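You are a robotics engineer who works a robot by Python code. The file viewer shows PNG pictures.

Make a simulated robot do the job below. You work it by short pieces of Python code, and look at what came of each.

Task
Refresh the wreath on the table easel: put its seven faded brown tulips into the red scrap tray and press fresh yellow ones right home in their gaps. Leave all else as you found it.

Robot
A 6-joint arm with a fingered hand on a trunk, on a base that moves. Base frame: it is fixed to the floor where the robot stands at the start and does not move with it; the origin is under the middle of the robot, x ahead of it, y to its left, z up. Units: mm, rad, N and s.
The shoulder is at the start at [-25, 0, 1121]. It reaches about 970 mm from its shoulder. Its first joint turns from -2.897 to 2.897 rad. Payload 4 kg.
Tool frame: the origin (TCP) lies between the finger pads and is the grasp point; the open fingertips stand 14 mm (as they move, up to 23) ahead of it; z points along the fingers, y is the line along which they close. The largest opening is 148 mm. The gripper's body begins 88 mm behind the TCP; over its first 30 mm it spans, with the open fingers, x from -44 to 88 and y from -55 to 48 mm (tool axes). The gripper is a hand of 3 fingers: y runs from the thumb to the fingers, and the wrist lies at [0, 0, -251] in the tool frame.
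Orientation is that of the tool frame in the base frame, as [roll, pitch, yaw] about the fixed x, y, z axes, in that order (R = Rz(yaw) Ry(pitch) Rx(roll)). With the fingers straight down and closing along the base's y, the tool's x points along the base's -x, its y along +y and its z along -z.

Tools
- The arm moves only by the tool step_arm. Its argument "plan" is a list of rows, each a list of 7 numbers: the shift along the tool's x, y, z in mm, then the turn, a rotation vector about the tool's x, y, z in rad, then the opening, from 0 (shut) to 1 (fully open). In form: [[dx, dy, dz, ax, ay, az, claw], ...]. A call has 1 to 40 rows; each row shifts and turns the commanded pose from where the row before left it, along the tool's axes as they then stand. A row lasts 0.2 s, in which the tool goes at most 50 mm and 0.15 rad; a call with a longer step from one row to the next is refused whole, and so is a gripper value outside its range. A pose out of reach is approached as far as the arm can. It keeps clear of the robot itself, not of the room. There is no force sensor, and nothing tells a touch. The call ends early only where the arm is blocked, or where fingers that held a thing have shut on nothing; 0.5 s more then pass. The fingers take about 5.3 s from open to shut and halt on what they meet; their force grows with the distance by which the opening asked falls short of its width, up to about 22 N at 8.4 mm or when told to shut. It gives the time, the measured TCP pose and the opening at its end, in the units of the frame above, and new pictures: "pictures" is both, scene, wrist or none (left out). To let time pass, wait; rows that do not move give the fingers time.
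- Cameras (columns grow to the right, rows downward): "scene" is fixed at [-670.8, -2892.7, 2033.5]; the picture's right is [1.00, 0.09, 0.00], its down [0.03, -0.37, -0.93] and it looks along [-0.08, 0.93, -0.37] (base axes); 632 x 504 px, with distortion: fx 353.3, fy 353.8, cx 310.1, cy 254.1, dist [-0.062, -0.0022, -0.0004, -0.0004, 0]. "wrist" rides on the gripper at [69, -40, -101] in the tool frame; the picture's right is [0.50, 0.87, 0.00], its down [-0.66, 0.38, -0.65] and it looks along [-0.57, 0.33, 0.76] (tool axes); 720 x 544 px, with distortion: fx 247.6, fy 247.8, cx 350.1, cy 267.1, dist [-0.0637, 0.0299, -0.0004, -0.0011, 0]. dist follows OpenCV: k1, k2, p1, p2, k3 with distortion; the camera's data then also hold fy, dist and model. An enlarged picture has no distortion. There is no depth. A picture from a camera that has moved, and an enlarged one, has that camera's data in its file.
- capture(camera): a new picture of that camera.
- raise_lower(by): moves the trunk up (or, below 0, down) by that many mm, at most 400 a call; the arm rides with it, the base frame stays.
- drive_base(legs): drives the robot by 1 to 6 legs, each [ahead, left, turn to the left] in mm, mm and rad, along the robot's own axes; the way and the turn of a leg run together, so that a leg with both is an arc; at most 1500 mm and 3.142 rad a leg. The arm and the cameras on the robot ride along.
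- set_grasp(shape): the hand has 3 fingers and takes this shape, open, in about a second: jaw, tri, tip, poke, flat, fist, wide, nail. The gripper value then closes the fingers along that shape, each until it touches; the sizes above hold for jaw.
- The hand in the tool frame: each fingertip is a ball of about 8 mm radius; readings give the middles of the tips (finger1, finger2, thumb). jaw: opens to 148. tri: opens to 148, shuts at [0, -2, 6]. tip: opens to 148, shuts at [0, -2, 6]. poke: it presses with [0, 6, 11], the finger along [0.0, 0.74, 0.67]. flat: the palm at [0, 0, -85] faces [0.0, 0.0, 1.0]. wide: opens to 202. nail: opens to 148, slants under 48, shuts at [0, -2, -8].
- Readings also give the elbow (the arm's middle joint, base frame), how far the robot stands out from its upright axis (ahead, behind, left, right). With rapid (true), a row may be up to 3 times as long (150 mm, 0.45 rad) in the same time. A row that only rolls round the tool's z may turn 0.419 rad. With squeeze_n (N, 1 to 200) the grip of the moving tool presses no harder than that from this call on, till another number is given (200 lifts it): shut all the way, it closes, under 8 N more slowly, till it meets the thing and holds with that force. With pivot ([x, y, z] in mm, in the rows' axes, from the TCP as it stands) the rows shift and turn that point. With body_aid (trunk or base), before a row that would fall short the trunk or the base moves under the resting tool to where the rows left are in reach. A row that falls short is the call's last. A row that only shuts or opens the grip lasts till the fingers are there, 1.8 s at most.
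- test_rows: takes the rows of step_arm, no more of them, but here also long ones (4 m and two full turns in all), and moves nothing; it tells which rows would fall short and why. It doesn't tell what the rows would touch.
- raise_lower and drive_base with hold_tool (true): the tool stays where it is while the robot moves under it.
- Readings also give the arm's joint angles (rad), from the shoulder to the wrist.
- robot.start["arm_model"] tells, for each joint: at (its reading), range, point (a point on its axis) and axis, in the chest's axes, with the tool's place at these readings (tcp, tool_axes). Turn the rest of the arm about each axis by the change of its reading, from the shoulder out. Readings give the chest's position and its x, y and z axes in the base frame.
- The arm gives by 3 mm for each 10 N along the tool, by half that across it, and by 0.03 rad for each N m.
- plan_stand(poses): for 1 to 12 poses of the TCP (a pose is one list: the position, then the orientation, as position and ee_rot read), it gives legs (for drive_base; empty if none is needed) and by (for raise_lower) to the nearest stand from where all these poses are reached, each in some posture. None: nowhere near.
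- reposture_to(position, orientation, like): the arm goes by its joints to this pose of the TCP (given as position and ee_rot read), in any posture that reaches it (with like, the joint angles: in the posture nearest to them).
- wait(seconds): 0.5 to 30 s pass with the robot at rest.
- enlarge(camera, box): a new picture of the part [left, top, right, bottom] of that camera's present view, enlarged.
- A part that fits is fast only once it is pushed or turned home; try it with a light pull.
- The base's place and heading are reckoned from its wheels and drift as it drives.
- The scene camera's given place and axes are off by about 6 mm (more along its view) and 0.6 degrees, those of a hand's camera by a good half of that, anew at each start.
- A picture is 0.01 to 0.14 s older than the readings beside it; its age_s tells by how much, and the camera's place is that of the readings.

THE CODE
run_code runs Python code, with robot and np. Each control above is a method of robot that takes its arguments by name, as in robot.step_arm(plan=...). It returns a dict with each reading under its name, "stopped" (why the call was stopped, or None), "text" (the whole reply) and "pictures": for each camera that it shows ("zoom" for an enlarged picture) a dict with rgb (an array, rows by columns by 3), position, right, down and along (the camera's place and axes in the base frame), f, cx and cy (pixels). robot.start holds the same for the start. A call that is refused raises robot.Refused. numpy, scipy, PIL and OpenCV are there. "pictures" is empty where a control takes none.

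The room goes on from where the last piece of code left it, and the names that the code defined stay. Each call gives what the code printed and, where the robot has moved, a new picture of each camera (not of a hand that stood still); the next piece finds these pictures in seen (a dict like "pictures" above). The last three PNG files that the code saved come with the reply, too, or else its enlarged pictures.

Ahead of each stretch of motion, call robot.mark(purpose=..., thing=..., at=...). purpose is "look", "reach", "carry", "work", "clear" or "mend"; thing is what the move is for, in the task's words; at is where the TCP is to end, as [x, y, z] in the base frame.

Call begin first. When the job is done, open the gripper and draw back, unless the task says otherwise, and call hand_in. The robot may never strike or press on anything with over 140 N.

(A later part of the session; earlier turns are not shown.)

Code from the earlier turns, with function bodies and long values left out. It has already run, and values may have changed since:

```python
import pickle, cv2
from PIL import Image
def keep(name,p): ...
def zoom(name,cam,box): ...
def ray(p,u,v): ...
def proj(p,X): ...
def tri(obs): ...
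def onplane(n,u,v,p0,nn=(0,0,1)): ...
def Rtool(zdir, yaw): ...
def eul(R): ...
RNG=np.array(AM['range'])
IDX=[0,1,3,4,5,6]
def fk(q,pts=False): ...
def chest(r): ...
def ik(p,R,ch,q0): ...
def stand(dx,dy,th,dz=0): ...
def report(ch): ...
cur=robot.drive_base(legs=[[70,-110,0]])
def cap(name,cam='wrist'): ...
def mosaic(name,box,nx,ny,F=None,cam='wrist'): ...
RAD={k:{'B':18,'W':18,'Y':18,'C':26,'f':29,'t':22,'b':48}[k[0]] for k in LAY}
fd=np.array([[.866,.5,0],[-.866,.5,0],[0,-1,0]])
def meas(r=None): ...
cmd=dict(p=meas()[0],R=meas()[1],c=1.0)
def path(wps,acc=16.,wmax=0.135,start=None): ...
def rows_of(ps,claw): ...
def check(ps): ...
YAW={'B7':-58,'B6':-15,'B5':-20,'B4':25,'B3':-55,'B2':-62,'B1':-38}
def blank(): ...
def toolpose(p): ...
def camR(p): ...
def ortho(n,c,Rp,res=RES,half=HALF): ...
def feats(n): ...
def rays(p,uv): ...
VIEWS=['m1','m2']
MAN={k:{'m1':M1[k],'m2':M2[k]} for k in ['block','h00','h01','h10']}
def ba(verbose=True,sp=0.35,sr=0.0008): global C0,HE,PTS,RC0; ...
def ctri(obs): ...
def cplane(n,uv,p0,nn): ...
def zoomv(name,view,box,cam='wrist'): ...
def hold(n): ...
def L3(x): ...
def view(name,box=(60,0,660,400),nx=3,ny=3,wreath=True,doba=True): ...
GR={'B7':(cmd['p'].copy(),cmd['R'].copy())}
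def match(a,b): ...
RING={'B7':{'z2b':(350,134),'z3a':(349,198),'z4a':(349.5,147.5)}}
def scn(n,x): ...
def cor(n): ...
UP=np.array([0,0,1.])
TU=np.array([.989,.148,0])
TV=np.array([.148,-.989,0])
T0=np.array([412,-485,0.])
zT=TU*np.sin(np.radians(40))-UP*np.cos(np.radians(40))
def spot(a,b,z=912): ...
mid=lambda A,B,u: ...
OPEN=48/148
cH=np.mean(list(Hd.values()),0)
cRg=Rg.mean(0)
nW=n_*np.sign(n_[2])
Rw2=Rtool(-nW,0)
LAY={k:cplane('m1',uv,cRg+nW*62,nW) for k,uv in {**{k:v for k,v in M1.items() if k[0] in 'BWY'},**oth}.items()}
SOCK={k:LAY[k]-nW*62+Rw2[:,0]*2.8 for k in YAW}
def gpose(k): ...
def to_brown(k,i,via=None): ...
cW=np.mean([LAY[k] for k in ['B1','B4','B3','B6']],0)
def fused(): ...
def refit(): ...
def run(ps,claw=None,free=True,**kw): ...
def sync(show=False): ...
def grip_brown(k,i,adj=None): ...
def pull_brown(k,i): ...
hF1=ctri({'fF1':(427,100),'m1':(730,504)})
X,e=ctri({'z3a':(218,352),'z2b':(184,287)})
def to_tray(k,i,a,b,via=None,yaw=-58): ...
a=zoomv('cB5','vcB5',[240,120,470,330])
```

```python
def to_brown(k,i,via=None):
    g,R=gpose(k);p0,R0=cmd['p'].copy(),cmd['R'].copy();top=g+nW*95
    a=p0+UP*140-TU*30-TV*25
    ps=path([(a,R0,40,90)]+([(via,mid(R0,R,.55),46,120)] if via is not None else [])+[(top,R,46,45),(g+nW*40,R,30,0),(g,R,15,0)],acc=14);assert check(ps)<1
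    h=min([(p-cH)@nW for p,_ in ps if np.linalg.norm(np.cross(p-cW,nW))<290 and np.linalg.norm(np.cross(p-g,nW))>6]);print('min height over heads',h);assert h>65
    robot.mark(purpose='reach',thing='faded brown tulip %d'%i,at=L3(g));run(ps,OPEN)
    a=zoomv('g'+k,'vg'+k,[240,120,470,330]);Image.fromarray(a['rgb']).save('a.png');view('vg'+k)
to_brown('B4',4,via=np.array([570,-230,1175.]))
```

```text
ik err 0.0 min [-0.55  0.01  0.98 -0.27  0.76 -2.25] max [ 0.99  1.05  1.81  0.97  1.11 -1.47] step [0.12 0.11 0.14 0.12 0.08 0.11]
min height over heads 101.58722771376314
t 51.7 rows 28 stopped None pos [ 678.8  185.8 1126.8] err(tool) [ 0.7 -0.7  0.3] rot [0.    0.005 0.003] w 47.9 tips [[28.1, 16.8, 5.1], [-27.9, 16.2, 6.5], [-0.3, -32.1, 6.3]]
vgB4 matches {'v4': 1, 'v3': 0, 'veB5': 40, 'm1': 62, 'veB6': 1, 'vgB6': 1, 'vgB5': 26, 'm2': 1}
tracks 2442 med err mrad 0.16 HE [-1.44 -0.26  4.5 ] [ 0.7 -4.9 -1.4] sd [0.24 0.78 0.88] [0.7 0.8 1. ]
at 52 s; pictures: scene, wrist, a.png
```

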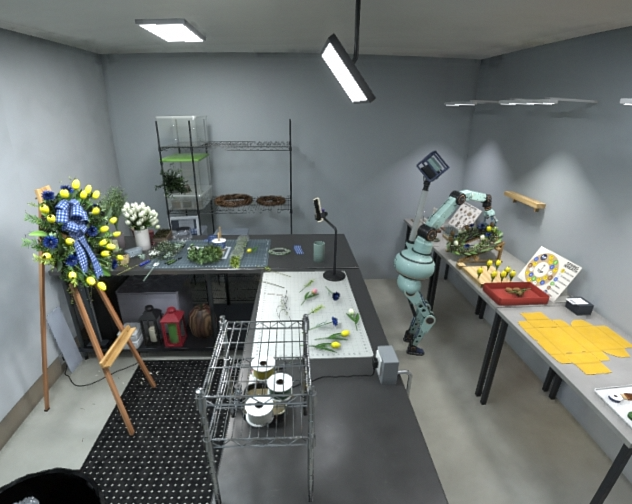

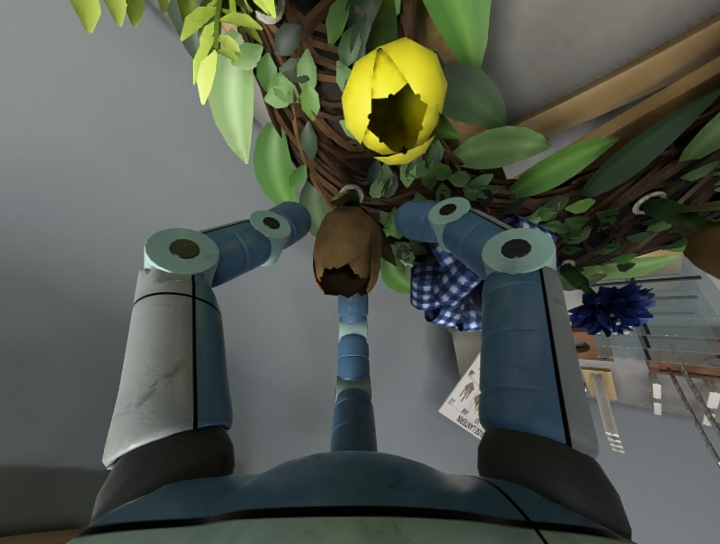

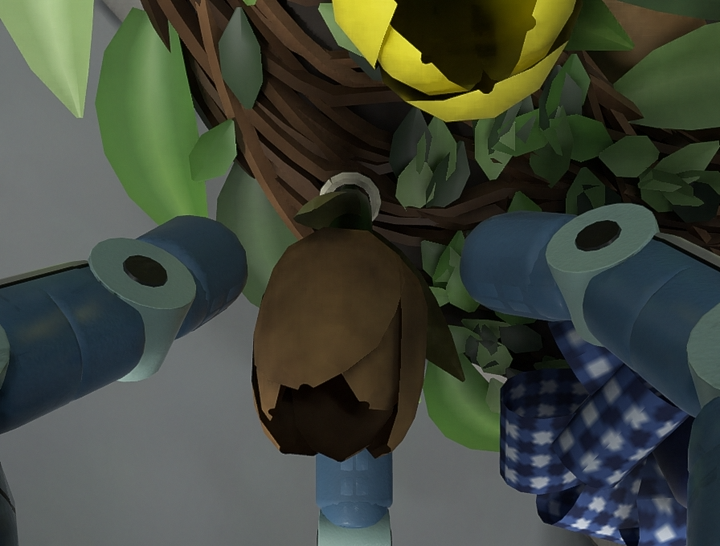

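```python
def to_tray(k,i,a,b,via,yaw=-58,z=911):
    g,R=gpose(k);R=cmd['R'].copy();RT=Rtool(zT,np.radians(yaw));top=cmd['p']+nW*(148-(cmd['p']-g)@nW)
    ps=path([(top,R,40,35),(via,mid(R,RT,.6),46,130),(spot(a-15,b-10,1040),RT,46,60),(spot(a,b,z),RT,30,0)]);assert check(ps)<1
    tips=[p+R_[:,2]*98 for p,R_ in ps]
    h1=min([(p-cH)@nW for p in tips if np.linalg.norm(np.cross(p-cW,nW))<260 and np.linalg.norm(np.cross(p-g,nW))>20]);h2=min([p[2] for p in tips if -470<p[1]<-170]);print('tip clear',h1,h2);assert h1>33 and h2>975
    robot.mark(purpose='carry',thing='faded brown tulip %d to the red scrap tray'%i,at=L3(spot(a,b,z)));run(ps)
    assert not cur['stopped']
    robot.mark(purpose='clear',thing='faded brown tulip %d in the red scrap tray'%i,at=L3(cmd['p']));run(hold(1),OPEN,free=False)
grip_brown('B4',4);pull_brown('B4',4)
to_tray('B4',4,125,108,via=[550,-230,1190])
```

```text
t 53.0 rows 1 stopped None pos [ 678.6  185.6 1126.3] err(tool) [ 1.2 -0.7  0.5] rot [0.    0.004 0.003] w 32.1 tips [[16.2, 8.6, 4.9], [-21.1, 11.6, 4.5], [-0.1, -24.0, 5.1]]
t 54.6 rows 6 stopped None pos [ 650.   182.8 1191.3] err(tool) [ 0.9 -0.1 -0.8] rot [0.001 0.004 0.002] w 30.7 tips [[16.8, 8.8, 5.3], [-21.5, 13.2, 5.0], [-0.1, -24.0, 5.1]]
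veB4 matches {'v4': 11, 'veB5': 33, 'm1': 142, 'veB6': 5, 'vgB4': 249, 'vgB6': 2, 'vgB5': 20, 'm2': 9}
tracks 2691 med err mrad 0.16 HE [-1.29 -0.03  4.33] [ 0.7 -5.4 -0.8] sd [0.22 0.76 0.86] [0.6 0.8 0.9]
ik err 0.0 min [-0.57 -0.07  1.08 -0.26  0.76 -2.32] max [ 0.97  0.85  1.88  1.14  1.21 -1.44] step [0.13 0.11 0.15 0.13 0.1  0.1 ]
tip clear 45.99573345927616 1012.2225791168785
t 60.3 rows 26 stopped None pos [ 551.2 -573.8  911.2] err(tool) [-0.3 -0.4 -0.5] rot [-0.004 -0.002 -0.003] w 30.7 tips [[17.0, 10.0, 6.1], [-21.5, 13.2, 5.0], [-0.1, -22.7, 6.3]]
t 61.2 rows 1 stopped None pos [ 551.4 -574.   911. ] err(tool) [-0.3 -0.5 -0. ] rot [-0.001  0.    -0.003] w 47.9 tips [[26.5, 15.6, 6.4], [-27.8, 16.9, 6.3], [-0.2, -32.1, 6.5]]
at 61 s; pictures: scene, wrist, a.png
```

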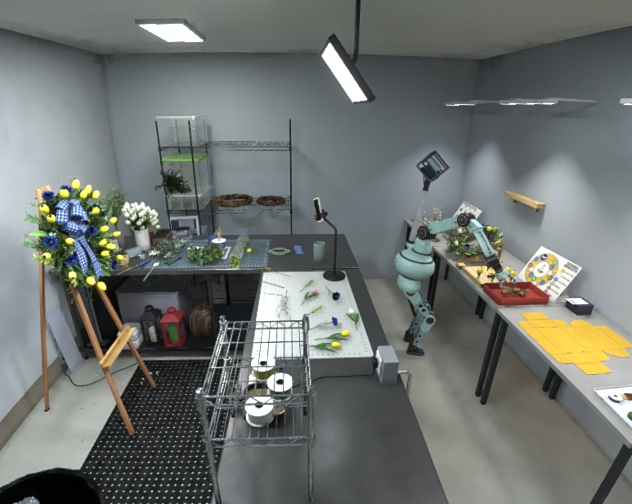

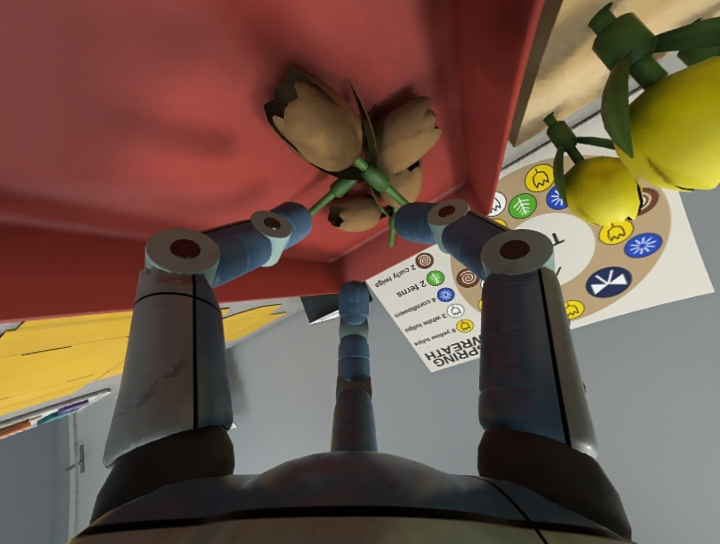

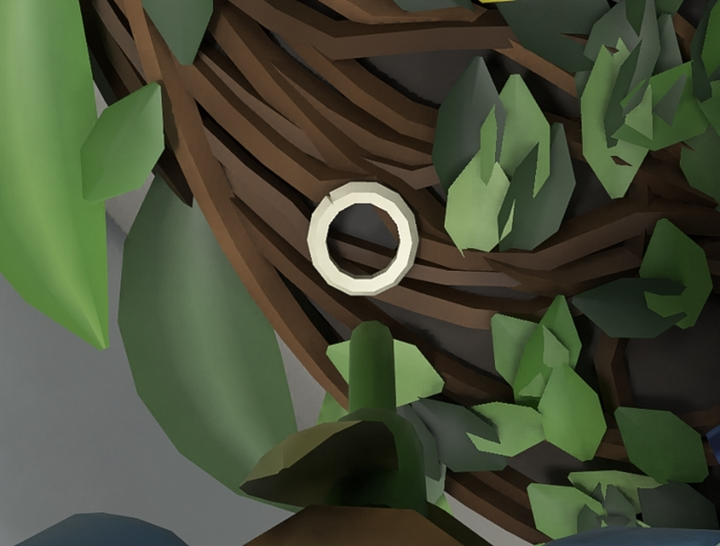

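```python
b=zoom('st','scene',[470,250,560,320]);Image.fromarray(b['rgb']).save('b.png')
SOCK['B3']=cplane('m2',(1848,486),cRg,nW)*.5+cplane('m1',(1620,1074),cRg,nW)*.5;print(SOCK['B3'],ctri(RING['B3']))
to_brown('B3',5,via=np.array([490,-200,1120.]))
```

```text
[534.279 304.848 995.476] (array([535.774, 306.295, 993.843]), array([0.069, 0.069]))
ik err 0.0 min [-0.93 -0.22  1.4  -0.54  0.49 -2.33] max [0.98 0.85 2.22 1.14 0.95 0.62] step [0.16 0.11 0.12 0.2  0.07 0.31]
min height over heads 94.79237871295656
t 67.6 rows 29 stopped None pos [ 506.9  301.5 1057.1] err(tool) [ 0.3 -0.8 -0. ] rot [-0.004 -0.     0.   ] w 48.2 tips [[26.5, 15.6, 6.4], [-27.8, 16.9, 6.3], [-0.2, -32.1, 6.5]]
vgB3 matches {'v4': 29, 'v3': 1, 'veB4': 1, 'veB5': 0, 'm1': 22, 'vgB4': 1, 'vgB5': 2, 'm2': 42}
tracks 2717 med err mrad 0.16 HE [-1.22  0.03  4.24] [ 0.7 -5.6 -0.9] sd [0.21 0.76 0.85] [0.6 0.7 0.8]
at 68 s; pictures: scene, wrist, b.png, a.png
```

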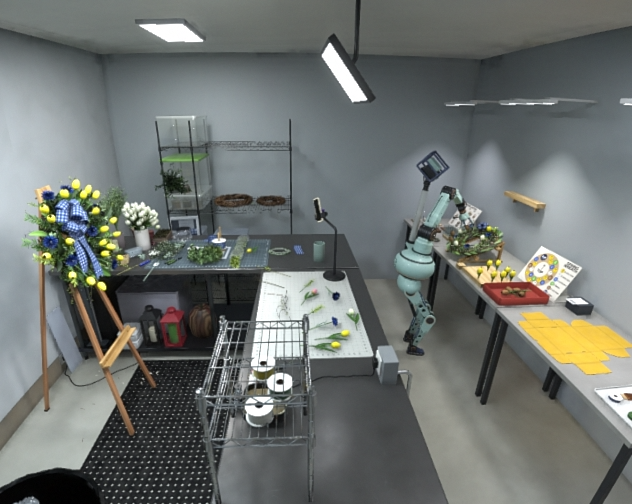

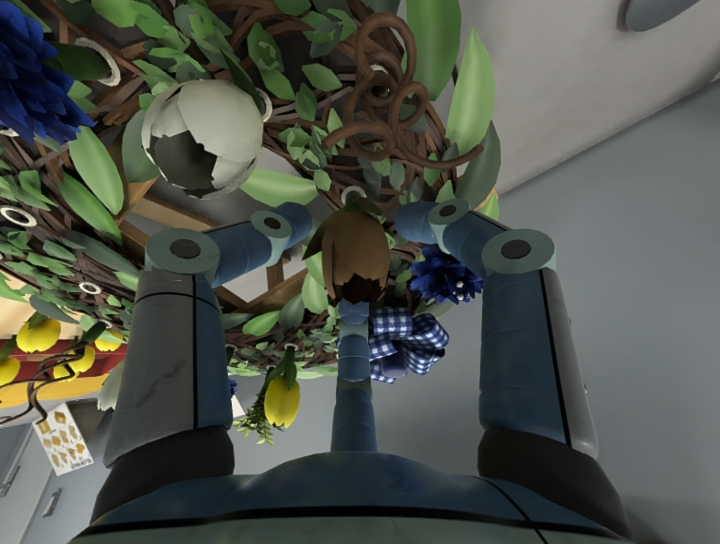

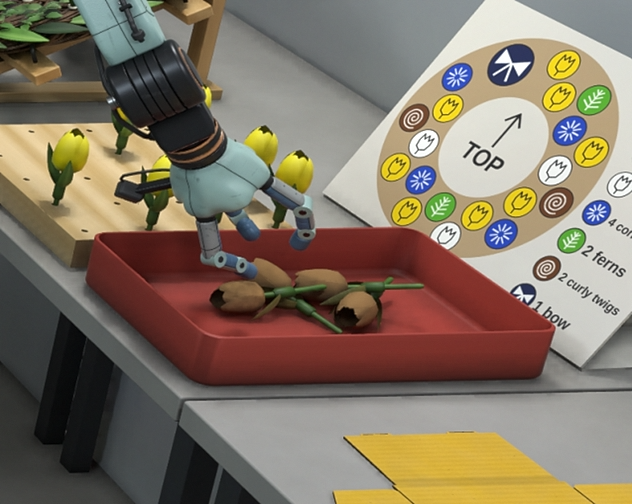

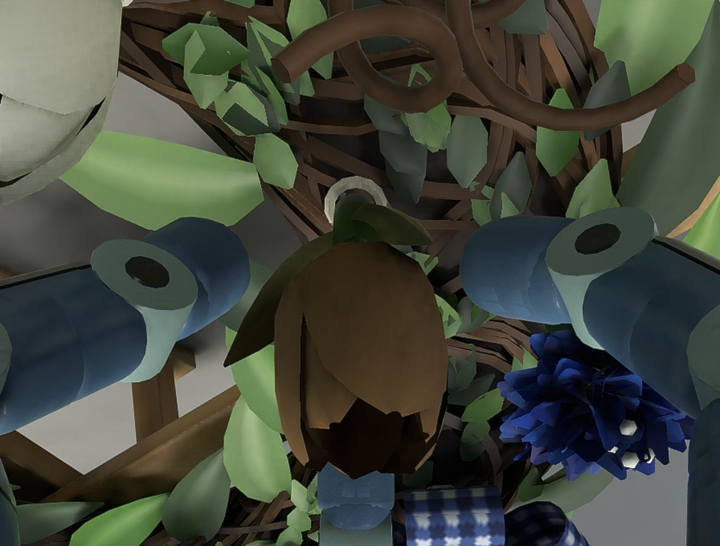

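```python
for uv in [(237,296),(272,275),(322,286),(356,310)]:
    X=cplane('st',uv,UP*845,UP)-T0;print(round(X@TU),round(X@TV))
grip_brown('B3',5);pull_brown('B3',5)
to_tray('B3',5,270,110,via=[520,-230,1150],z=920)
```

```text
124 92
192 45
233 72
237 126
t 69.7 rows 1 stopped None pos [ 507.   301.6 1056.7] err(tool) [ 0.4 -0.7  0.3] rot [-0.003  0.     0.   ] w 31.3 tips [[20.0, 10.4, 5.0], [-22.0, 11.2, 5.0], [0.5, -20.1, 5.3]]
t 71.7 rows 6 stopped None pos [ 478.7  299.3 1120.2] err(tool) [ 1.3 -0.3  0.7] rot [-0.002 -0.001 -0.001] w 31.4 tips [[20.0, 10.4, 5.0], [-22.0, 13.2, 4.8], [0.5, -20.1, 5.3]]
veB3 matches {'v4': 16, 'v3': 0, 'vgB3': 442, 'veB4': 1, 'veB5': 6, 'm1': 33, 'vgB5': 3, 'm2': 40}
tracks 3156 med err mrad 0.16 HE [-1.23 -0.12  4.2 ] [ 0.4 -6.2 -0.1] sd [0.21 0.75 0.84] [0.6 0.7 0.8]
ik err 0.0 min [-0.97 -0.23  0.91 -0.51  0.57 -1.86] max [0.78 1.05 2.13 0.91 1.06 0.61] step [0.15 0.13 0.18 0.18 0.07 0.27]
tip clear 26.81507540789626 990.7729728590114
Traceback (most recent call last):
  File "code32", line 5, in <module>
    to_tray('B3',5,270,110,via=[520,-230,1150],z=920)
    ~~~~~~~^^^^^^^^^^^^^^^^^^^^^^^^^^^^^^^^^^^^^^^^^^
  File "code30", line 6, in to_tray
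    h1=min([(p-cH)@nW for p in tips if np.linalg.norm(np.cross(p-cW,nW))<260 and np.linalg.norm(np.cross(p-g,nW))>20]);h2=min([p[2] for p in tips if -470<p[1]<-170]);print('tip clear',h1,h2);assert h1>33 and h2>975
                                                                                                                                                                                                      ^^^^^^^^^^^^^^^^
AssertionError
at 72 s; pictures: scene, wrist, a.png
```

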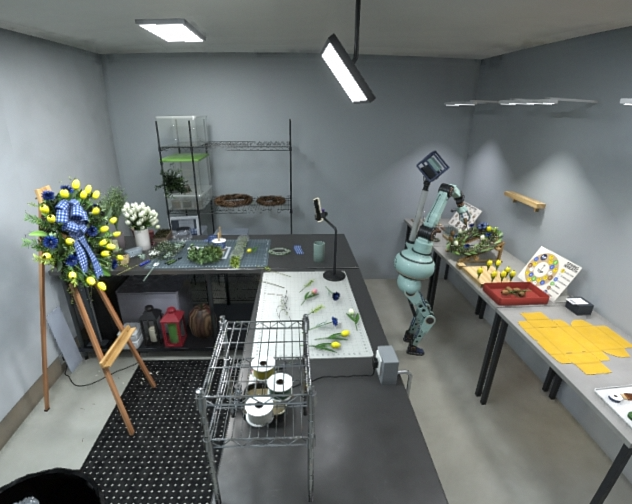

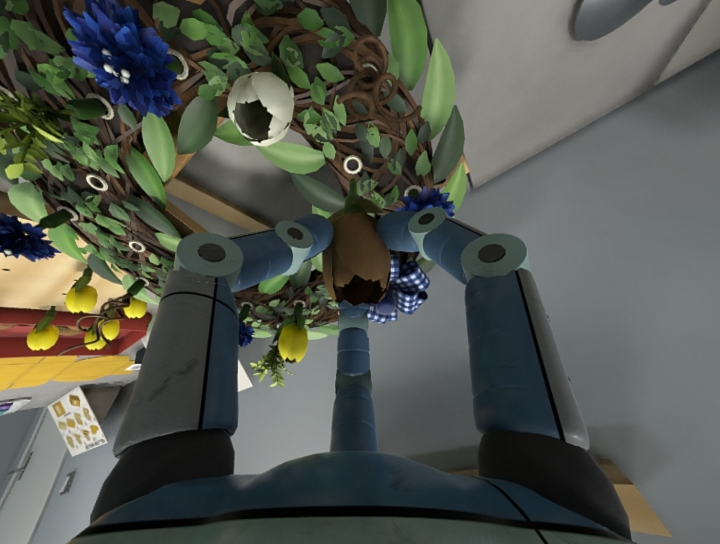

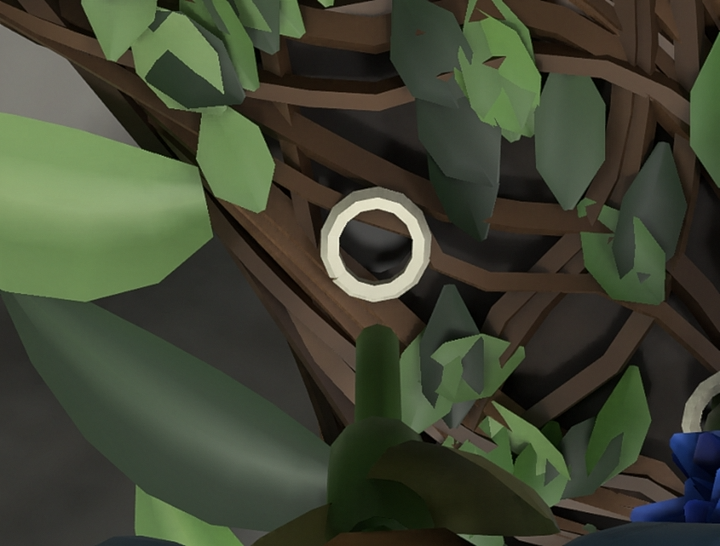

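```python
to_tray('B3',5,195,172,via=[480,-230,1160])
def trayshot():
    b=zoom('st','scene',[470,250,560,320]);Image.fromarray(b['rgb'][170:400,60:580]).save('b.png')
print(cplane('m1',(1736,823),cRg,nW),SOCK['B2'])
to_brown('B2',6,via=np.array([450,-200,1080.]));trayshot()
```

```text
ik err 0.0 min [-0.97 -0.31  0.83 -0.51  0.59 -1.94] max [0.92 1.11 2.19 0.92 1.06 0.61] step [0.17 0.13 0.2  0.2  0.07 0.3 ]
tip clear 43.57749964119728 1011.5638365551042
t 78.0 rows 29 stopped None pos [ 629.7 -627.3  910.2] err(tool) [-0.4 -1.4  0.1] rot [-0.     0.005 -0.004] w 31.6 tips [[20.0, 10.4, 5.0], [-20.9, 13.3, 5.5], [0.5, -20.1, 5.3]]
t 79.0 rows 1 stopped None pos [ 630.3 -626.1  910.4] err(tool) [ 0.3 -0.2  0.4] rot [-0.     0.005 -0.004] w 49.1 tips [[27.4, 16.7, 5.8], [-27.6, 17.0, 6.4], [0.2, -31.3, 4.6]]
[403.517 290.036 936.958] [401.752 290.136 936.184]
ik err 0.0 min [-1.14 -0.32  0.82 -0.79  0.35 -2.  ] max [0.93 1.12 2.46 0.97 0.97 1.22] step [0.2  0.13 0.18 0.34 0.08 0.48]
min height over heads 80.51884568175063
t 85.5 rows 30 stopped None pos [373.5 287.6 997.8] err(tool) [ 1.3 -1.2 -0.3] rot [-0.     0.001 -0.001] w 47.5 tips [[28.7, 16.4, 5.7], [-26.8, 16.3, 5.7], [-0.1, -31.9, 6.1]]
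vgB2 matches {'v4': 20, 'v3': 10, 'vgB3': 60, 'veB3': 42, 'm1': 2, 'veB6': 4, 'vgB6': 0, 'm2': 16}
tracks 3205 med err mrad 0.16 HE [-1.24 -0.29  4.39] [ 0.4 -6.4  0.3] sd [0.21 0.75 0.84] [0.6 0.7 0.7]
at 85 s; pictures: scene, wrist, a.png, b.png
```

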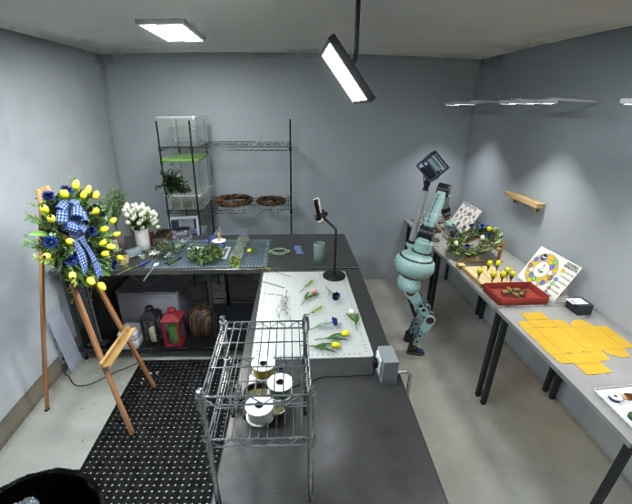

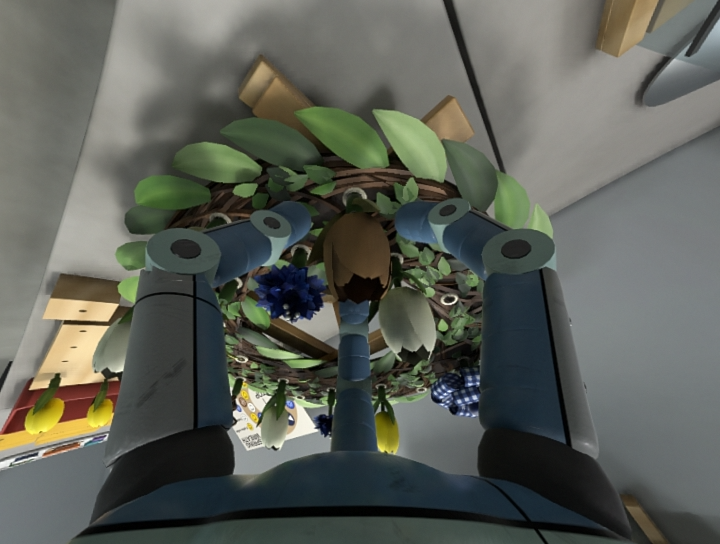

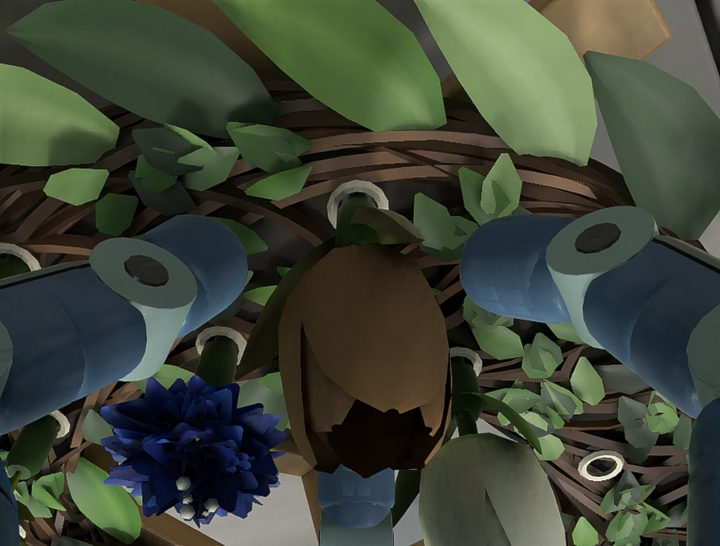

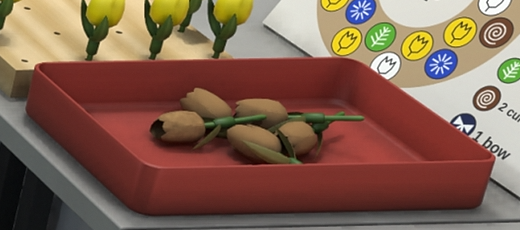

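```python
def check(ps):
    q=np.array(cur['joint angles']);ch=chest(cur);Q=[q];E=[]
    for a,B in ps:
        q,e=ik(a,B,ch,q);Q.append(q);E.append(e)
    Q=np.array(Q)[:,IDX];print('ik',round(max(E),1),'min',Q.min(0).round(2),'max',Q.max(0).round(2),'step',np.abs(np.diff(Q,axis=0)).max().round(2))
    return max(E)+100*((Q<RNG[IDX,0]+.03)|(Q>RNG[IDX,1]-.03)).any()
def grip_brown(k,i,adj=None):
    robot.mark(purpose='reach',thing='faded brown tulip %d'%i,at=L3(gpose(k)[0]))
    if adj is None: run(hold(1),0,squeeze_n=18)
    else: run([(cmd['p']+adj,cmd['R'])]*2,[OPEN,0],squeeze_n=18)
    GR[k]=fused();assert 26<cur['gripper_width']<35
SOCK['B2']=cplane('gB2',(358,207),cRg,nW);adj=SOCK['B2']+nW*67.5-fused()[0];print(SOCK['B2'],adj)
grip_brown('B2',6,adj*0.8);pull_brown('B2',6)
to_tray('B2',6,100,165,via=[470,-200,1150])
```

```text
[402.521 290.863 936.561] [ 1.747 -0.063  0.141]
t 87.0 rows 2 stopped None pos [376.  286.9 997.4] err(tool) [ 0.2 -0.7  0.6] rot [-0.    -0.002  0.   ] w 28.7 tips [[18.2, 11.5, 5.4], [-21.7, 11.6, 6.1], [-0.3, -19.7, 5.9]]
t 88.7 rows 6 stopped None pos [ 347.9  283.4 1062.4] err(tool) [-0.2 -0.2 -0.3] rot [-0.     0.001 -0.001] w 28.7 tips [[19.3, 11.2, 5.2], [-21.0, 12.3, 6.4], [0.0, -20.2, 4.8]]
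veB2 matches {'v4': 60, 'v3': 26, 'vgB3': 154, 'veB3': 94, 'm1': 35, 'veB6': 9, 'm2': 43, 'vgB2': 398}
tracks 3648 med err mrad 0.17 HE [-1.24 -0.23  4.36] [ 0.6 -6.4  0.4] sd [0.21 0.74 0.84] [0.6 0.6 0.7]
ik 0.0 min [-1.2  -0.41  1.18 -0.69  0.53 -2.23] max [1.05 0.96 2.35 1.03 1.   1.14] step 0.37
tip clear 38.499134076550774 1005.7338269801155
t 95.0 rows 29 stopped None pos [ 534.2 -631.9  912. ] err(tool) [ 1.5  0.6 -1.3] rot [ 0.003 -0.002 -0.004] w 29.1 tips [[19.3, 11.2, 5.2], [-22.5, 12.1, 6.4], [0.5, -19.0, 4.6]]
t 96.0 rows 1 stopped None pos [ 534.5 -632.1  912. ] err(tool) [ 1.2  0.6 -1. ] rot [ 0.003 -0.    -0.003] w 49.9 tips [[28.5, 16.2, 5.5], [-27.9, 16.0, 6.0], [0.1, -32.1, 4.5]]
at 96 s; pictures: scene, wrist, a.png
```

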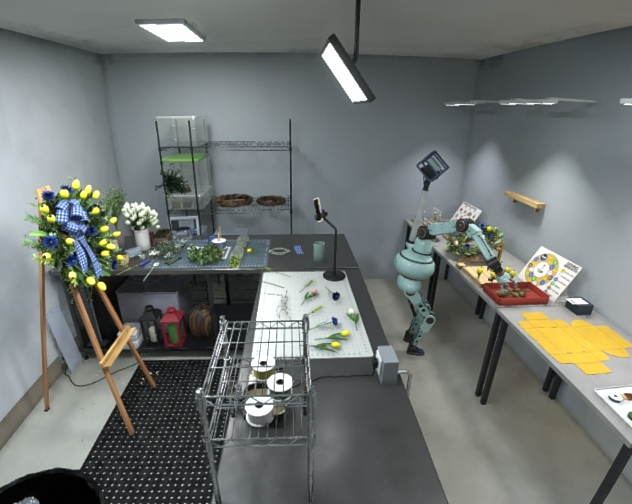

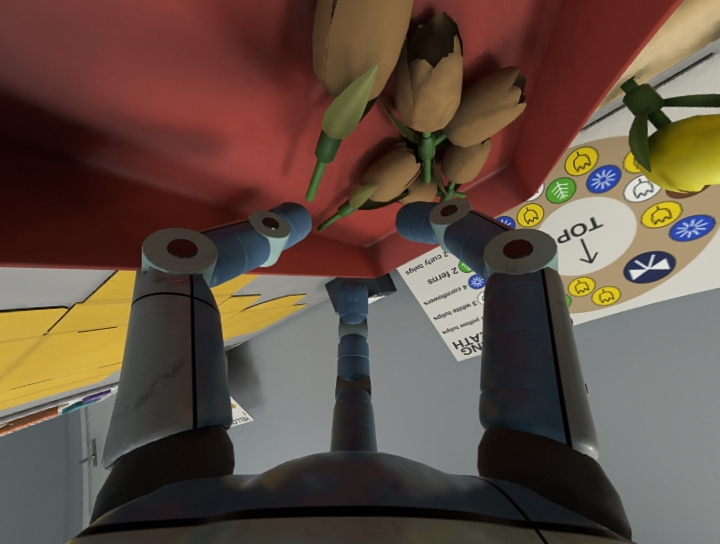

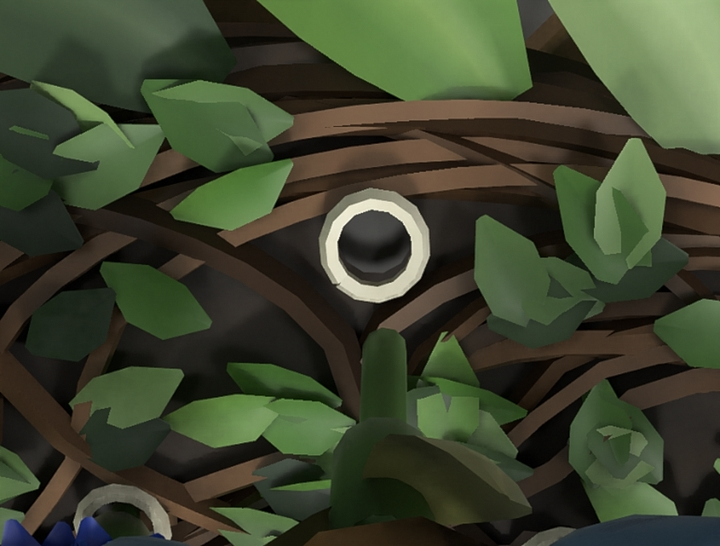

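```python
def sheet(X,names,nn=None,r=9.2,half=22,px=7,cols=4):
    nn=nW if nn is None else nn;Rp=Rtool(-nn,0);out=[];N=int(2*half*px)
    for n in names:
        p=cor(n);c=camR(p).T@(X-p['position'])
        if c[2]<20: continue
        u,v=proj(p,X)
        if not(0<u<p['rgb'].shape[1] and 0<v<p['rgb'].shape[0]): continue
        K=np.array([[p['f'],0,p['cx']],[0,p['f'],p['cy']],[0,0,1]]);o=X-(Rp[:,0]+Rp[:,1])*half
        H=K@camR(p).T@np.c_[Rp[:,0]/px,Rp[:,1]/px,o-p['position']]
        im=cv2.warpPerspective(p['rgb'],H,(N,N),flags=cv2.INTER_CUBIC|cv2.WARP_INVERSE_MAP)
        cv2.circle(im,(N//2,N//2),int(round(r*px)),(255,0,0),1);cv2.putText(im,n,(2,12),0,.45,(255,255,0),1);out.append(im)
    while len(out)%cols: out.append(np.zeros_like(out[0]))
    return np.concatenate([np.concatenate(out[i:i+cols],1) for i in range(0,len(out),cols)])
Image.fromarray(sheet(SOCK['B1'],['m1','veB2','vgB2','veB6','vgB6'],half=18,px=6,cols=5)).save('a.png')
for yaw in range(-70,-20,5):
    R=Rtool(-nW,np.radians(yaw));tips=SOCK['B1']+nW*62+(fd*32)@R.T
    print(yaw,[min((round(np.linalg.norm(t-LAY[j])-RAD[j]-8),j) for j in LAY if j[0]!='B') for t in tips])
```

```text
-70 [(24, 'C2'), (-4, 'fern1'), (45, 'fern1')]
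-65 [(27, 'C2'), (-3, 'fern1'), (43, 'fern1')]
-60 [(30, 'C2'), (-1, 'fern1'), (41, 'fern1')]
-55 [(32, 'C2'), (1, 'fern1'), (39, 'fern1')]
-50 [(35, 'C2'), (3, 'fern1'), (36, 'fern1')]
-45 [(38, 'C2'), (5, 'fern1'), (34, 'fern1')]
-40 [(41, 'C2'), (7, 'fern1'), (31, 'fern1')]
-35 [(43, 'C2'), (10, 'fern1'), (28, 'fern1')]
-30 [(46, 'C2'), (9, 'C2'), (26, 'fern1')]
-25 [(48, 'C2'), (7, 'C2'), (23, 'fern1')]
at 96 s; pictures: a.png
```

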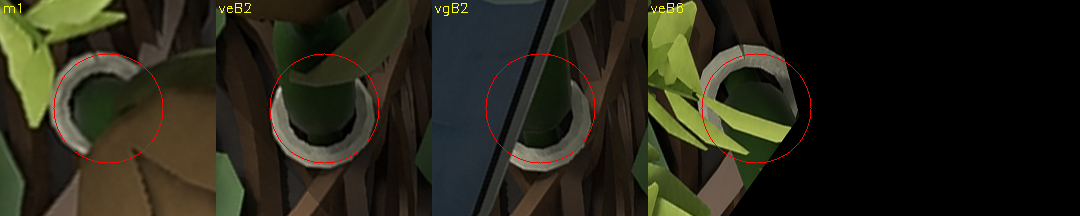

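```python
SOCK['B1']=SOCK['B1']-Rw2[:,0]*0.5;YAW['B1']=-38
to_brown('B1',7,via=np.array([460,-200,1090.]));trayshot()
```

```text
ik 0.0 min [-1.11 -0.37  1.19 -1.02  0.37 -2.23] max [1.06 0.96 2.51 1.03 0.97 0.98] step 0.44
min height over heads 83.76208173053712
t 101.9 rows 28 stopped None pos [336.8 191.5 975.9] err(tool) [1.3 0.5 0.4] rot [-0.     0.001 -0.001] w 49.6 tips [[28.5, 16.2, 5.5], [-27.9, 16.0, 6.0], [0.1, -32.1, 4.5]]
vgB1 matches {'veB2': 87, 'v4': 55, 'v3': 72, 'vgB3': 11, 'm1': 4, 'vgB6': 4, 'm2': 29, 'vgB2': 88}
tracks 3752 med err mrad 0.17 HE [-1.26 -0.12  4.38] [ 0.9 -6.3  0.2] sd [0.2  0.74 0.83] [0.6 0.6 0.7]
at 102 s; pictures: scene, wrist, a.png, b.png
```

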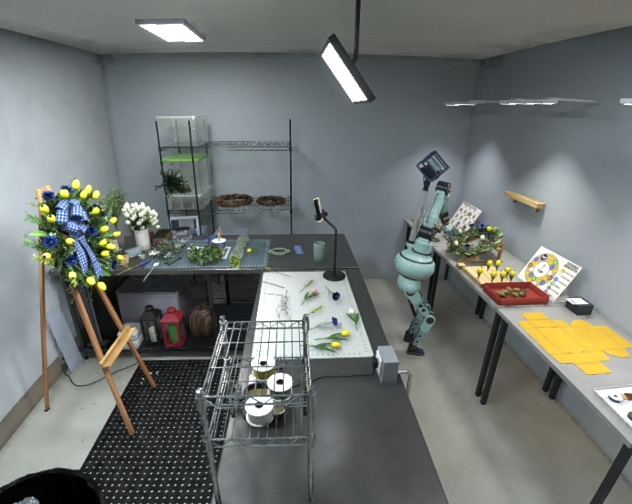

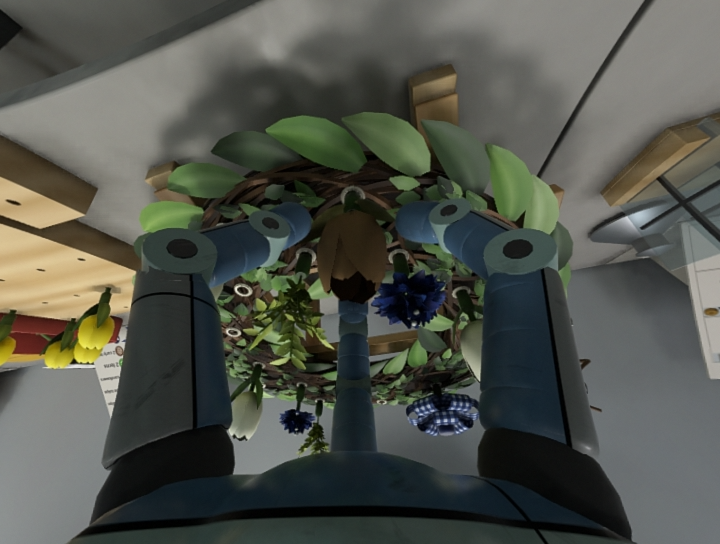

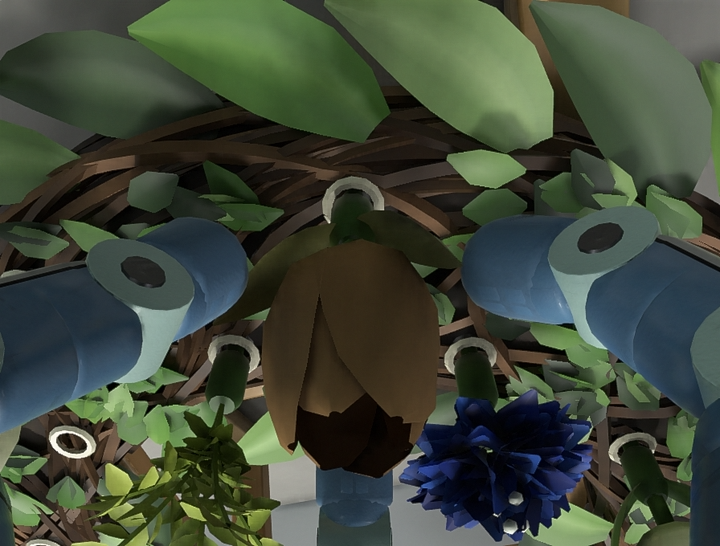

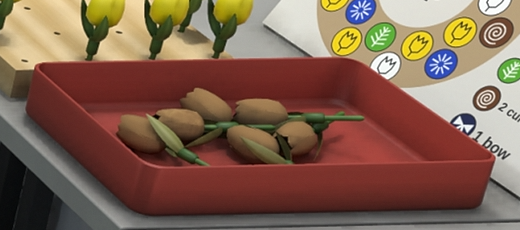

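```python
grip_brown('B1',7);pull_brown('B1',7)
to_tray('B1',7,148,178,via=[480,-200,1140],z=917)
```

```text
t 103.6 rows 1 stopped None pos [336.9 191.5 975.9] err(tool) [1.1 0.6 0.4] rot [-0.002  0.002 -0.002] w 33.8 tips [[22.7, 12.6, 4.7], [-20.0, 13.4, 4.6], [0.1, -21.0, 5.2]]
t 105.3 rows 6 stopped None pos [ 308.7  188.2 1039.7] err(tool) [1.1 0.6 0.6] rot [ 0.     0.001 -0.002] w 33.0 tips [[19.8, 12.2, 3.7], [-20.8, 11.2, 5.4], [0.0, -22.9, 6.5]]
veB1 matches {'veB2': 251, 'v4': 213, 'v3': 157, 'vgB1': 355, 'veB3': 30, 'm1': 37, 'm2': 160, 'vgB2': 99}
tracks 4147 med err mrad 0.17 HE [-1.27 -0.19  4.42] [ 0.7 -6.2  0.3] sd [0.2  0.73 0.83] [0.5 0.6 0.6]
ik 0.0 min [-1.19 -0.46  0.97 -0.8   0.51 -2.08] max [0.99 1.05 2.43 0.96 1.01 0.79] step 0.37
tip clear 31.72915006069232 1004.2354803166129
Traceback (most recent call last):
  File "code37", line 3, in <module>
    to_tray('B1',7,148,178,via=[480,-200,1140],z=917)
    ~~~~~~~^^^^^^^^^^^^^^^^^^^^^^^^^^^^^^^^^^^^^^^^^^
  File "code30", line 6, in to_tray
    h1=min([(p-cH)@nW for p in tips if np.linalg.norm(np.cross(p-cW,nW))<260 and np.linalg.norm(np.cross(p-g,nW))>20]);h2=min([p[2] for p in tips if -470<p[1]<-170]);print('tip clear',h1,h2);assert h1>33 and h2>975
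                                                                                                                                                                                                      ^^^^^^^^^^^^^^^^
AssertionError
at 105 s; pictures: scene, wrist, a.png
```

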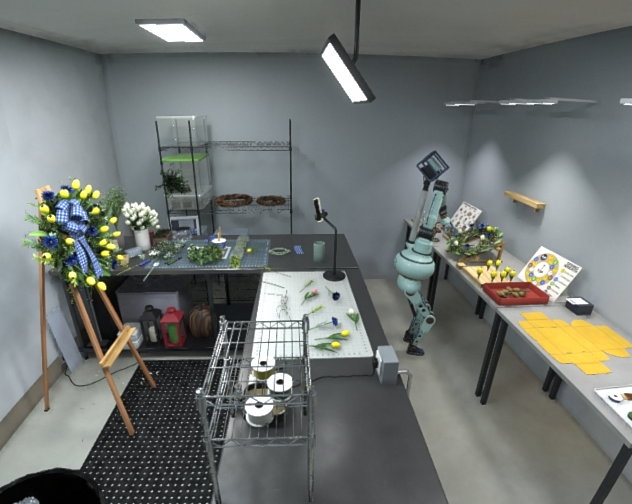

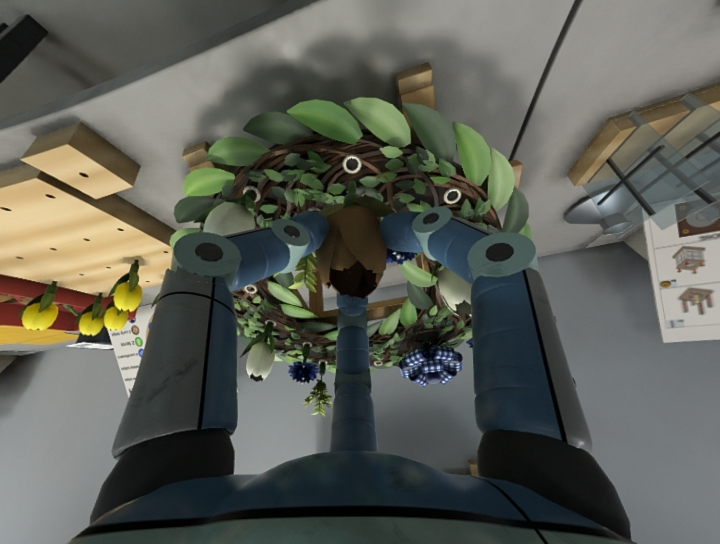

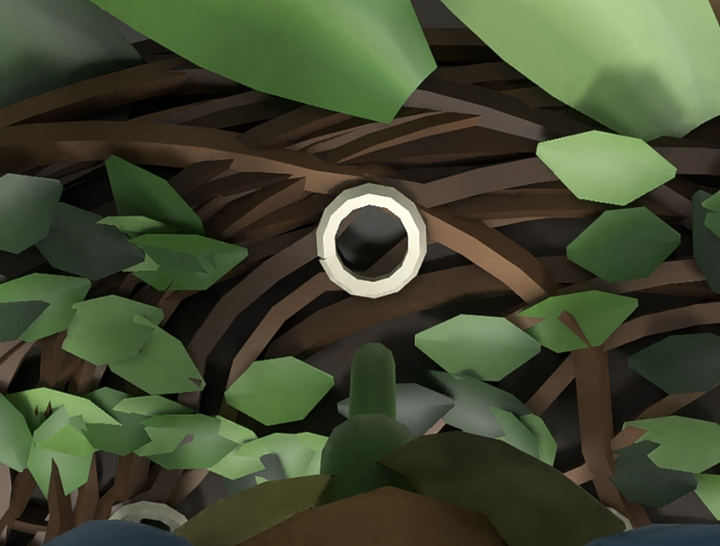

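```python
to_tray('B1',7,148,178,via=[465,-200,1150],z=917)
EPX={'B7':('z4a',(349.5,147.5)),'B6':('eB6',(370,231)),'B5':('eB5',(376,244.5)),'B4':('eB4',(363,238.5)),'B3':('eB3',(376,244.5)),'B2':('eB2',(374.5,245.5)),'B1':('eB1',(371.5,241))}
def ringfit(n,X,px=8,half=16):
    p=cor(n);Rp=Rtool(-nW,0);c=camR(p).T@(X-p['position'])
    if c[2]<30: return None
    u,v=proj(p,X)
    if not(20<u<p['rgb'].shape[1]-20 and 20<v<p['rgb'].shape[0]-20): return None
    d=X-p['position'];cosv=-d@nW/np.linalg.norm(d)
    if cosv<0.6: return None
    N=2*half*px;K=np.array([[p['f'],0,p['cx']],[0,p['f'],p['cy']],[0,0,1]]);o=X-(Rp[:,0]+Rp[:,1])*half
    H=K@camR(p).T@np.c_[Rp[:,0]/px,Rp[:,1]/px,o-p['position']]
    im=cv2.warpPerspective(p['rgb'],H,(N,N),flags=cv2.INTER_CUBIC|cv2.WARP_INVERSE_MAP).min(2).astype(np.float32)
    im=cv2.GaussianBlur(np.log(im+25),(0,0),1.0);th=np.linspace(0,2*np.pi,72,endpoint=False);cs=np.c_[np.cos(th),np.sin(th)]
    dl=Rp[:,:2].T@d;dl/=np.linalg.norm(dl);tube=1.45*np.sqrt(1+((cs@dl)**2)*(1/cosv**2-1))
    from scipy.ndimage import map_coordinates as mc
    def sc(c,r=7.2):
        f=lambda rr: mc(im,((c+cs*rr[:,None])*px+N/2)[:,::-1].T,order=1)
        return np.r_[f(r+tube-.3)-f(r+tube+.3),f(r-tube+.3)-f(r-tube-.3)]
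    G=[np.array([a,b]) for a in np.arange(-4,4.1,.4) for b in np.arange(-4,4.1,.4)];c=max(G,key=lambda c:np.clip(sc(c),-.3,.5).sum())
    c=max([c+g*.1 for g in G],key=lambda c:np.clip(sc(c),-.3,.6).sum());q=(sc(c)>.12).mean()
    return tuple(proj(p,X+Rp[:,:2]@c)),q,c
ROBS={}
for k,(n,uv) in EPX.items():
    X=cplane(n,uv,cRg,nW);ROBS[k]={}
    for v in VIEWS:
        r=ringfit(v,X)
        if r and r[1]>.6: ROBS[k][v]=r[0]
    if len(ROBS[k])>1:
        Y,e=ctri(ROBS[k]);print(k,X.round(1),Y.round(1),round((Y-cRg)@nW,1),dict(zip(ROBS[k],e.round(2).tolist())))
    else: print(k,X,ROBS[k].keys())
for k in ['block','h00','h01','h10']: print(k,*ctri(MAN[k]))
print(ctri({'fF1':(427,100),'m1':(730,504)}))
trayshot()
```

```text
ik 0.0 min [-1.19 -0.49  0.97 -0.8   0.54 -2.08] max [0.99 1.05 2.44 0.96 1.01 0.79] step 0.38
tip clear 41.35666760969412 1007.8439857231443
t 111.2 rows 27 stopped None pos [ 584.5 -638.8  917.5] err(tool) [ 0.3  0.3 -0.5] rot [0.003 0.001 0.002] w 34.1 tips [[20.9, 11.0, 4.1], [-19.5, 9.3, 4.3], [0.1, -22.8, 5.1]]
t 112.3 rows 1 stopped None pos [ 584.3 -638.8  917.8] err(tool) [ 0.3  0.4 -0.8] rot [0.004 0.    0.001] w 47.9 tips [[27.5, 14.7, 6.1], [-27.5, 15.1, 6.0], [0.0, -31.8, 5.7]]
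B7 [437.8  73.8 941. ] [439.9  73.2 938.7] -2.9 {'v4': 0.19, 'vgB6': 0.13, 'veB6': 0.09, 'veB3': 0.05, 'vgB1': 0.22}
B6 [499.   29.4 965.8] [501.6  29.7 963.3] -3.4 {'veB6': 0.13, 'vgB5': 0.11, 'veB5': 0.09, 'veB1': 0.12}
B5 [ 629.976    5.801 1022.411] dict_keys(['veB5'])
B4 [ 706.2  188.5 1065.5] [ 708.2  189.6 1062.9] -3.1 {'m1': 0.03, 'veB4': 0.03}
B3 [533.9 305.9 995.4] [534.8 305.5 994.5] -1.1 {'m1': 0.15, 'm2': 0.16, 'v4': 0.04, 'veB4': 0.18, 'veB3': 0.02, 'vgB2': 0.22}
B2 [403.2 290.2 936.8] [403.9 289.8 936.1] -0.9 {'m1': 0.08, 'veB2': 0.05, 'veB1': 0.11}
B1 [363.2 193.6 914.2] [364.8 193.4 912.7] -2.0 {'veB6': 0.2, 'veB2': 0.07, 'vgB1': 0.11, 'veB1': 0.05}
block [ 364.089 -108.052  856.309] [0.231 0.231]
h00 [ 384.671 -175.198  855.752] [0.007 0.007]
h01 [ 394.316 -242.508  855.655] [0.047 0.047]
h10 [ 458.74  -164.197  855.963] [0.136 0.136]
(array([ 542.34 , -220.403,  857.354]), array([0.029, 0.029]))
at 113 s; pictures: scene, wrist, b.png
```

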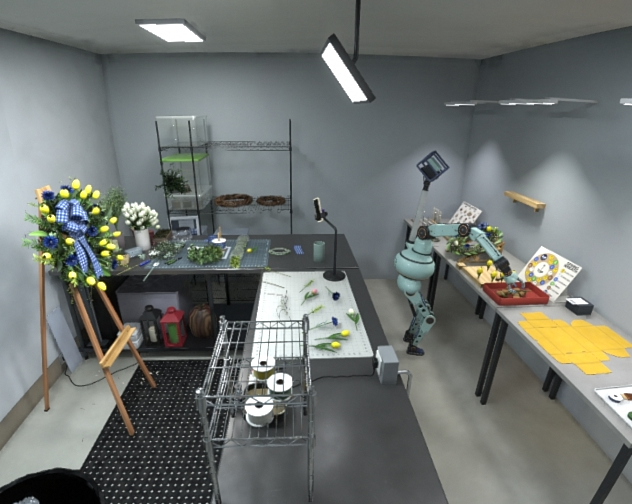

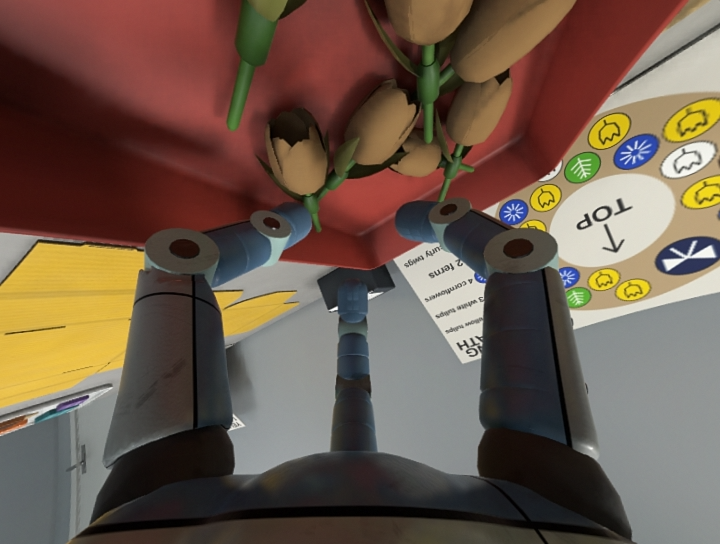

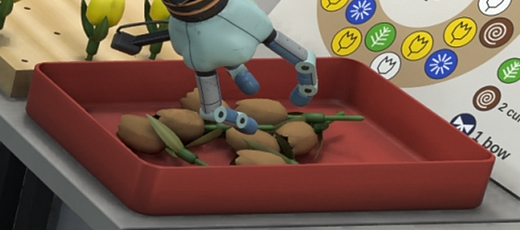

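```python
S_={k:ctri(o)[0] for k,o in ROBS.items() if len(o)>1};A=np.array(list(S_.values()));cRg=A.mean(0);n_=np.linalg.svd(A-cRg)[2][2];nW=n_*np.sign(n_[2]);print(nW,(A-cRg)@nW);Rw2=Rtool(-nW,0)
SOCK={k:cplane(n,uv,cRg,nW) for k,(n,uv) in EPX.items()}
for k in SOCK: print(k,SOCK[k].round(1),'grasp was',(Rw2.T@(GR[k][0]-SOCK[k])).round(1))
h00=ctri(MAN['h00'])[0];du=ctri(MAN['h10'])[0]-h00;dv=ctri(MAN['h01'])[0]-h00
FH={k:h00+a*du+b*dv for k,(a,b) in {'F1':(2,1),'F2':(3,1),'F3':(3,3),'F4':(0,3),'F5':(1,4),'F6':(2,4),'F7':(3,4)}.items()}
for k in FH: FH[k][2]=856.3
for k,uv in {'F5':(177,91),'F6':(241,314),'F7':(293,495),'F3':(450,551),'F1':(730,504)}.items(): print(k,FH[k],cplane('m1',uv,UP*856.3,UP))
def ymask(im):
    h=cv2.cvtColor(im,cv2.COLOR_RGB2HSV);return ((h[...,0]>=23)&(h[...,0]<=32)&(h[...,1]>150)).astype(np.uint8)
def yhead(X,views):
    o={}
    for v in views:
        p=cor(v);c=camR(p).T@(X-p['position'])
        if c[2]<40: continue
        u,w=proj(p,X);H_,W_=p['rgb'].shape[:2]
        if not(30<u<W_-30 and 30<w<H_-30): continue
        m=cv2.morphologyEx(ymask(p['rgb']),cv2.MORPH_OPEN,np.ones((5,5)));n,lab=cv2.connectedComponents(m);l=lab[int(w),int(u)]
        if l==0: continue
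        hull=cv2.convexHull(np.argwhere(lab==l)[:,::-1].astype(np.int32));mm=np.zeros_like(m);cv2.fillConvexPoly(mm,hull,1)
        uv=np.argwhere(mm)[:,::-1].astype(float);d=rays(p,uv);wt=(d@p['along'])**3;dm=(d*wt[:,None]).sum(0);area=wt.sum()/p['f']**2*(c@c)
        if 850<area<1500 and (lab==l).sum()/mm.sum()>.95: o[v]=tuple(proj(p,p['position']+dm))
    return o
rY=ctri(RING['Y'])[0];rY=cplane('m1',(1252,1172),cRg,nW)
o=yhead(rY+nW*63,VIEWS);X,e=ctri(o);print('Y',Rw2.T@(X-rY),dict(zip(o,e.round(1).tolist())))
for k in FH:
    o=yhead(FH[k]+[4,0,67],VIEWS)
    if len(o)>1: X,e=ctri(o);print(k,X-FH[k],dict(zip(o,e.round(1).tolist())))
cH=cRg+nW*62
```

```text
[-0.4   -0.055  0.915] [ 0.029  0.188 -0.21   0.246  0.061 -0.313]
B7 [439.7  73.5 938.6] grasp was [ -1.2   0.7 -69.6]
B6 [501.4  29.8 963. ] grasp was [ -2.4   1.  -71. ]
B5 [ 632.2    4.7 1018.7] grasp was [ -0.3   1.4 -69.9]
B4 [ 707.8  189.5 1063. ] grasp was [  0.2   0.5 -69.2]
B3 [534.8 305.7 994.3] grasp was [  0.5  -0.5 -67.7]
B2 [403.9 290.  936. ] grasp was [  1.2   0.7 -67.8]
B1 [364.3 193.6 912.9] grasp was [  0.1   1.4 -68.7]
F5 [ 497.318 -433.437  856.3  ] [ 497.82  -432.502  856.3  ]
F6 [ 571.387 -422.437  856.3  ] [ 572.165 -421.942  856.3  ]
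F7 [ 645.456 -411.436  856.3  ] [ 646.514 -411.355  856.3  ]
F3 [ 635.811 -344.126  856.3  ] [ 636.754 -344.248  856.3  ]
F1 [ 542.454 -220.507  856.3  ] [ 542.759 -220.868  856.3  ]
Y [ -3.483   0.617 -60.146] {'m1': 0.5, 'vgB6': 1.5, 'veB6': 1.8}
F1 [ 4.572  0.694 69.13 ] {'m1': 0.1, 'veB6': 0.1}
F2 [ 5.19  -0.384 68.14 ] {'veB6': 0.1, 'vgB5': 0.1}
F3 [ 9.243 -1.827 66.144] {'m1': 2.1, 'veB3': 2.1}
F4 [ 5.133 -2.515 66.217] {'vgB5': 0.0, 'veB5': 0.0}
at 113 s; pictures: none, as the robot has not moved
```

```python
for k in FH: FH[k]=FH[k]+[0.5,0.3,0]
OPEN=50/148
def to_fresh(f,i,wp):
    g=FH[f]+UP*73;R=Rtool(-UP,np.radians(-80))
    ps=path(wp(R)+[(g+UP*100,R,46,45),(g+UP*40,R,30,0),(g,R,15,0)],acc=14);assert check(ps)<1
    h=min([(p-cH)@nW for p,_ in ps if np.linalg.norm(np.cross(p-cW,nW))<280 and np.linalg.norm(np.cross(p-cmd['p'],nW))>6]+[999]);print('over heads',h);assert h>50
    robot.mark(purpose='reach',thing='fresh yellow tulip %d'%i,at=L3(g));run(ps,OPEN)
    a=zoomv('g'+f,'vg'+f,[240,120,470,330]);im=a['rgb'].copy();t,Rm=fused()
    for z in (6,73):
        u=proj(cor('g'+f),t+Rm[:,2]*z);cv2.drawMarker(im,(int(round(u[0])),int(round(u[1]))),(255,0,0),0,14,1)
    Image.fromarray(im).save('a.png')
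to_fresh('F5',1,lambda R:[(cmd['p']+UP*115-TU*30-TV*15,mid(cmd['R'],R,.25),40,70)])
```

```text
ik 0.0 min [ 0.63  0.49  0.97  0.1   0.85 -2.06] max [ 0.97  1.04  1.58  0.96  1.04 -0.87] step 0.2
over heads 999
t 115.7 rows 14 stopped None pos [ 498.5 -433.1  929.7] err(tool) [-0.1  0.7 -0.4] rot [ 0.001 -0.006  0.001] w 50.3 tips [[29.2, 17.2, 5.9], [-27.8, 16.3, 5.8], [-0.7, -33.4, 6.1]]
at 116 s; pictures: scene, wrist, a.png
```

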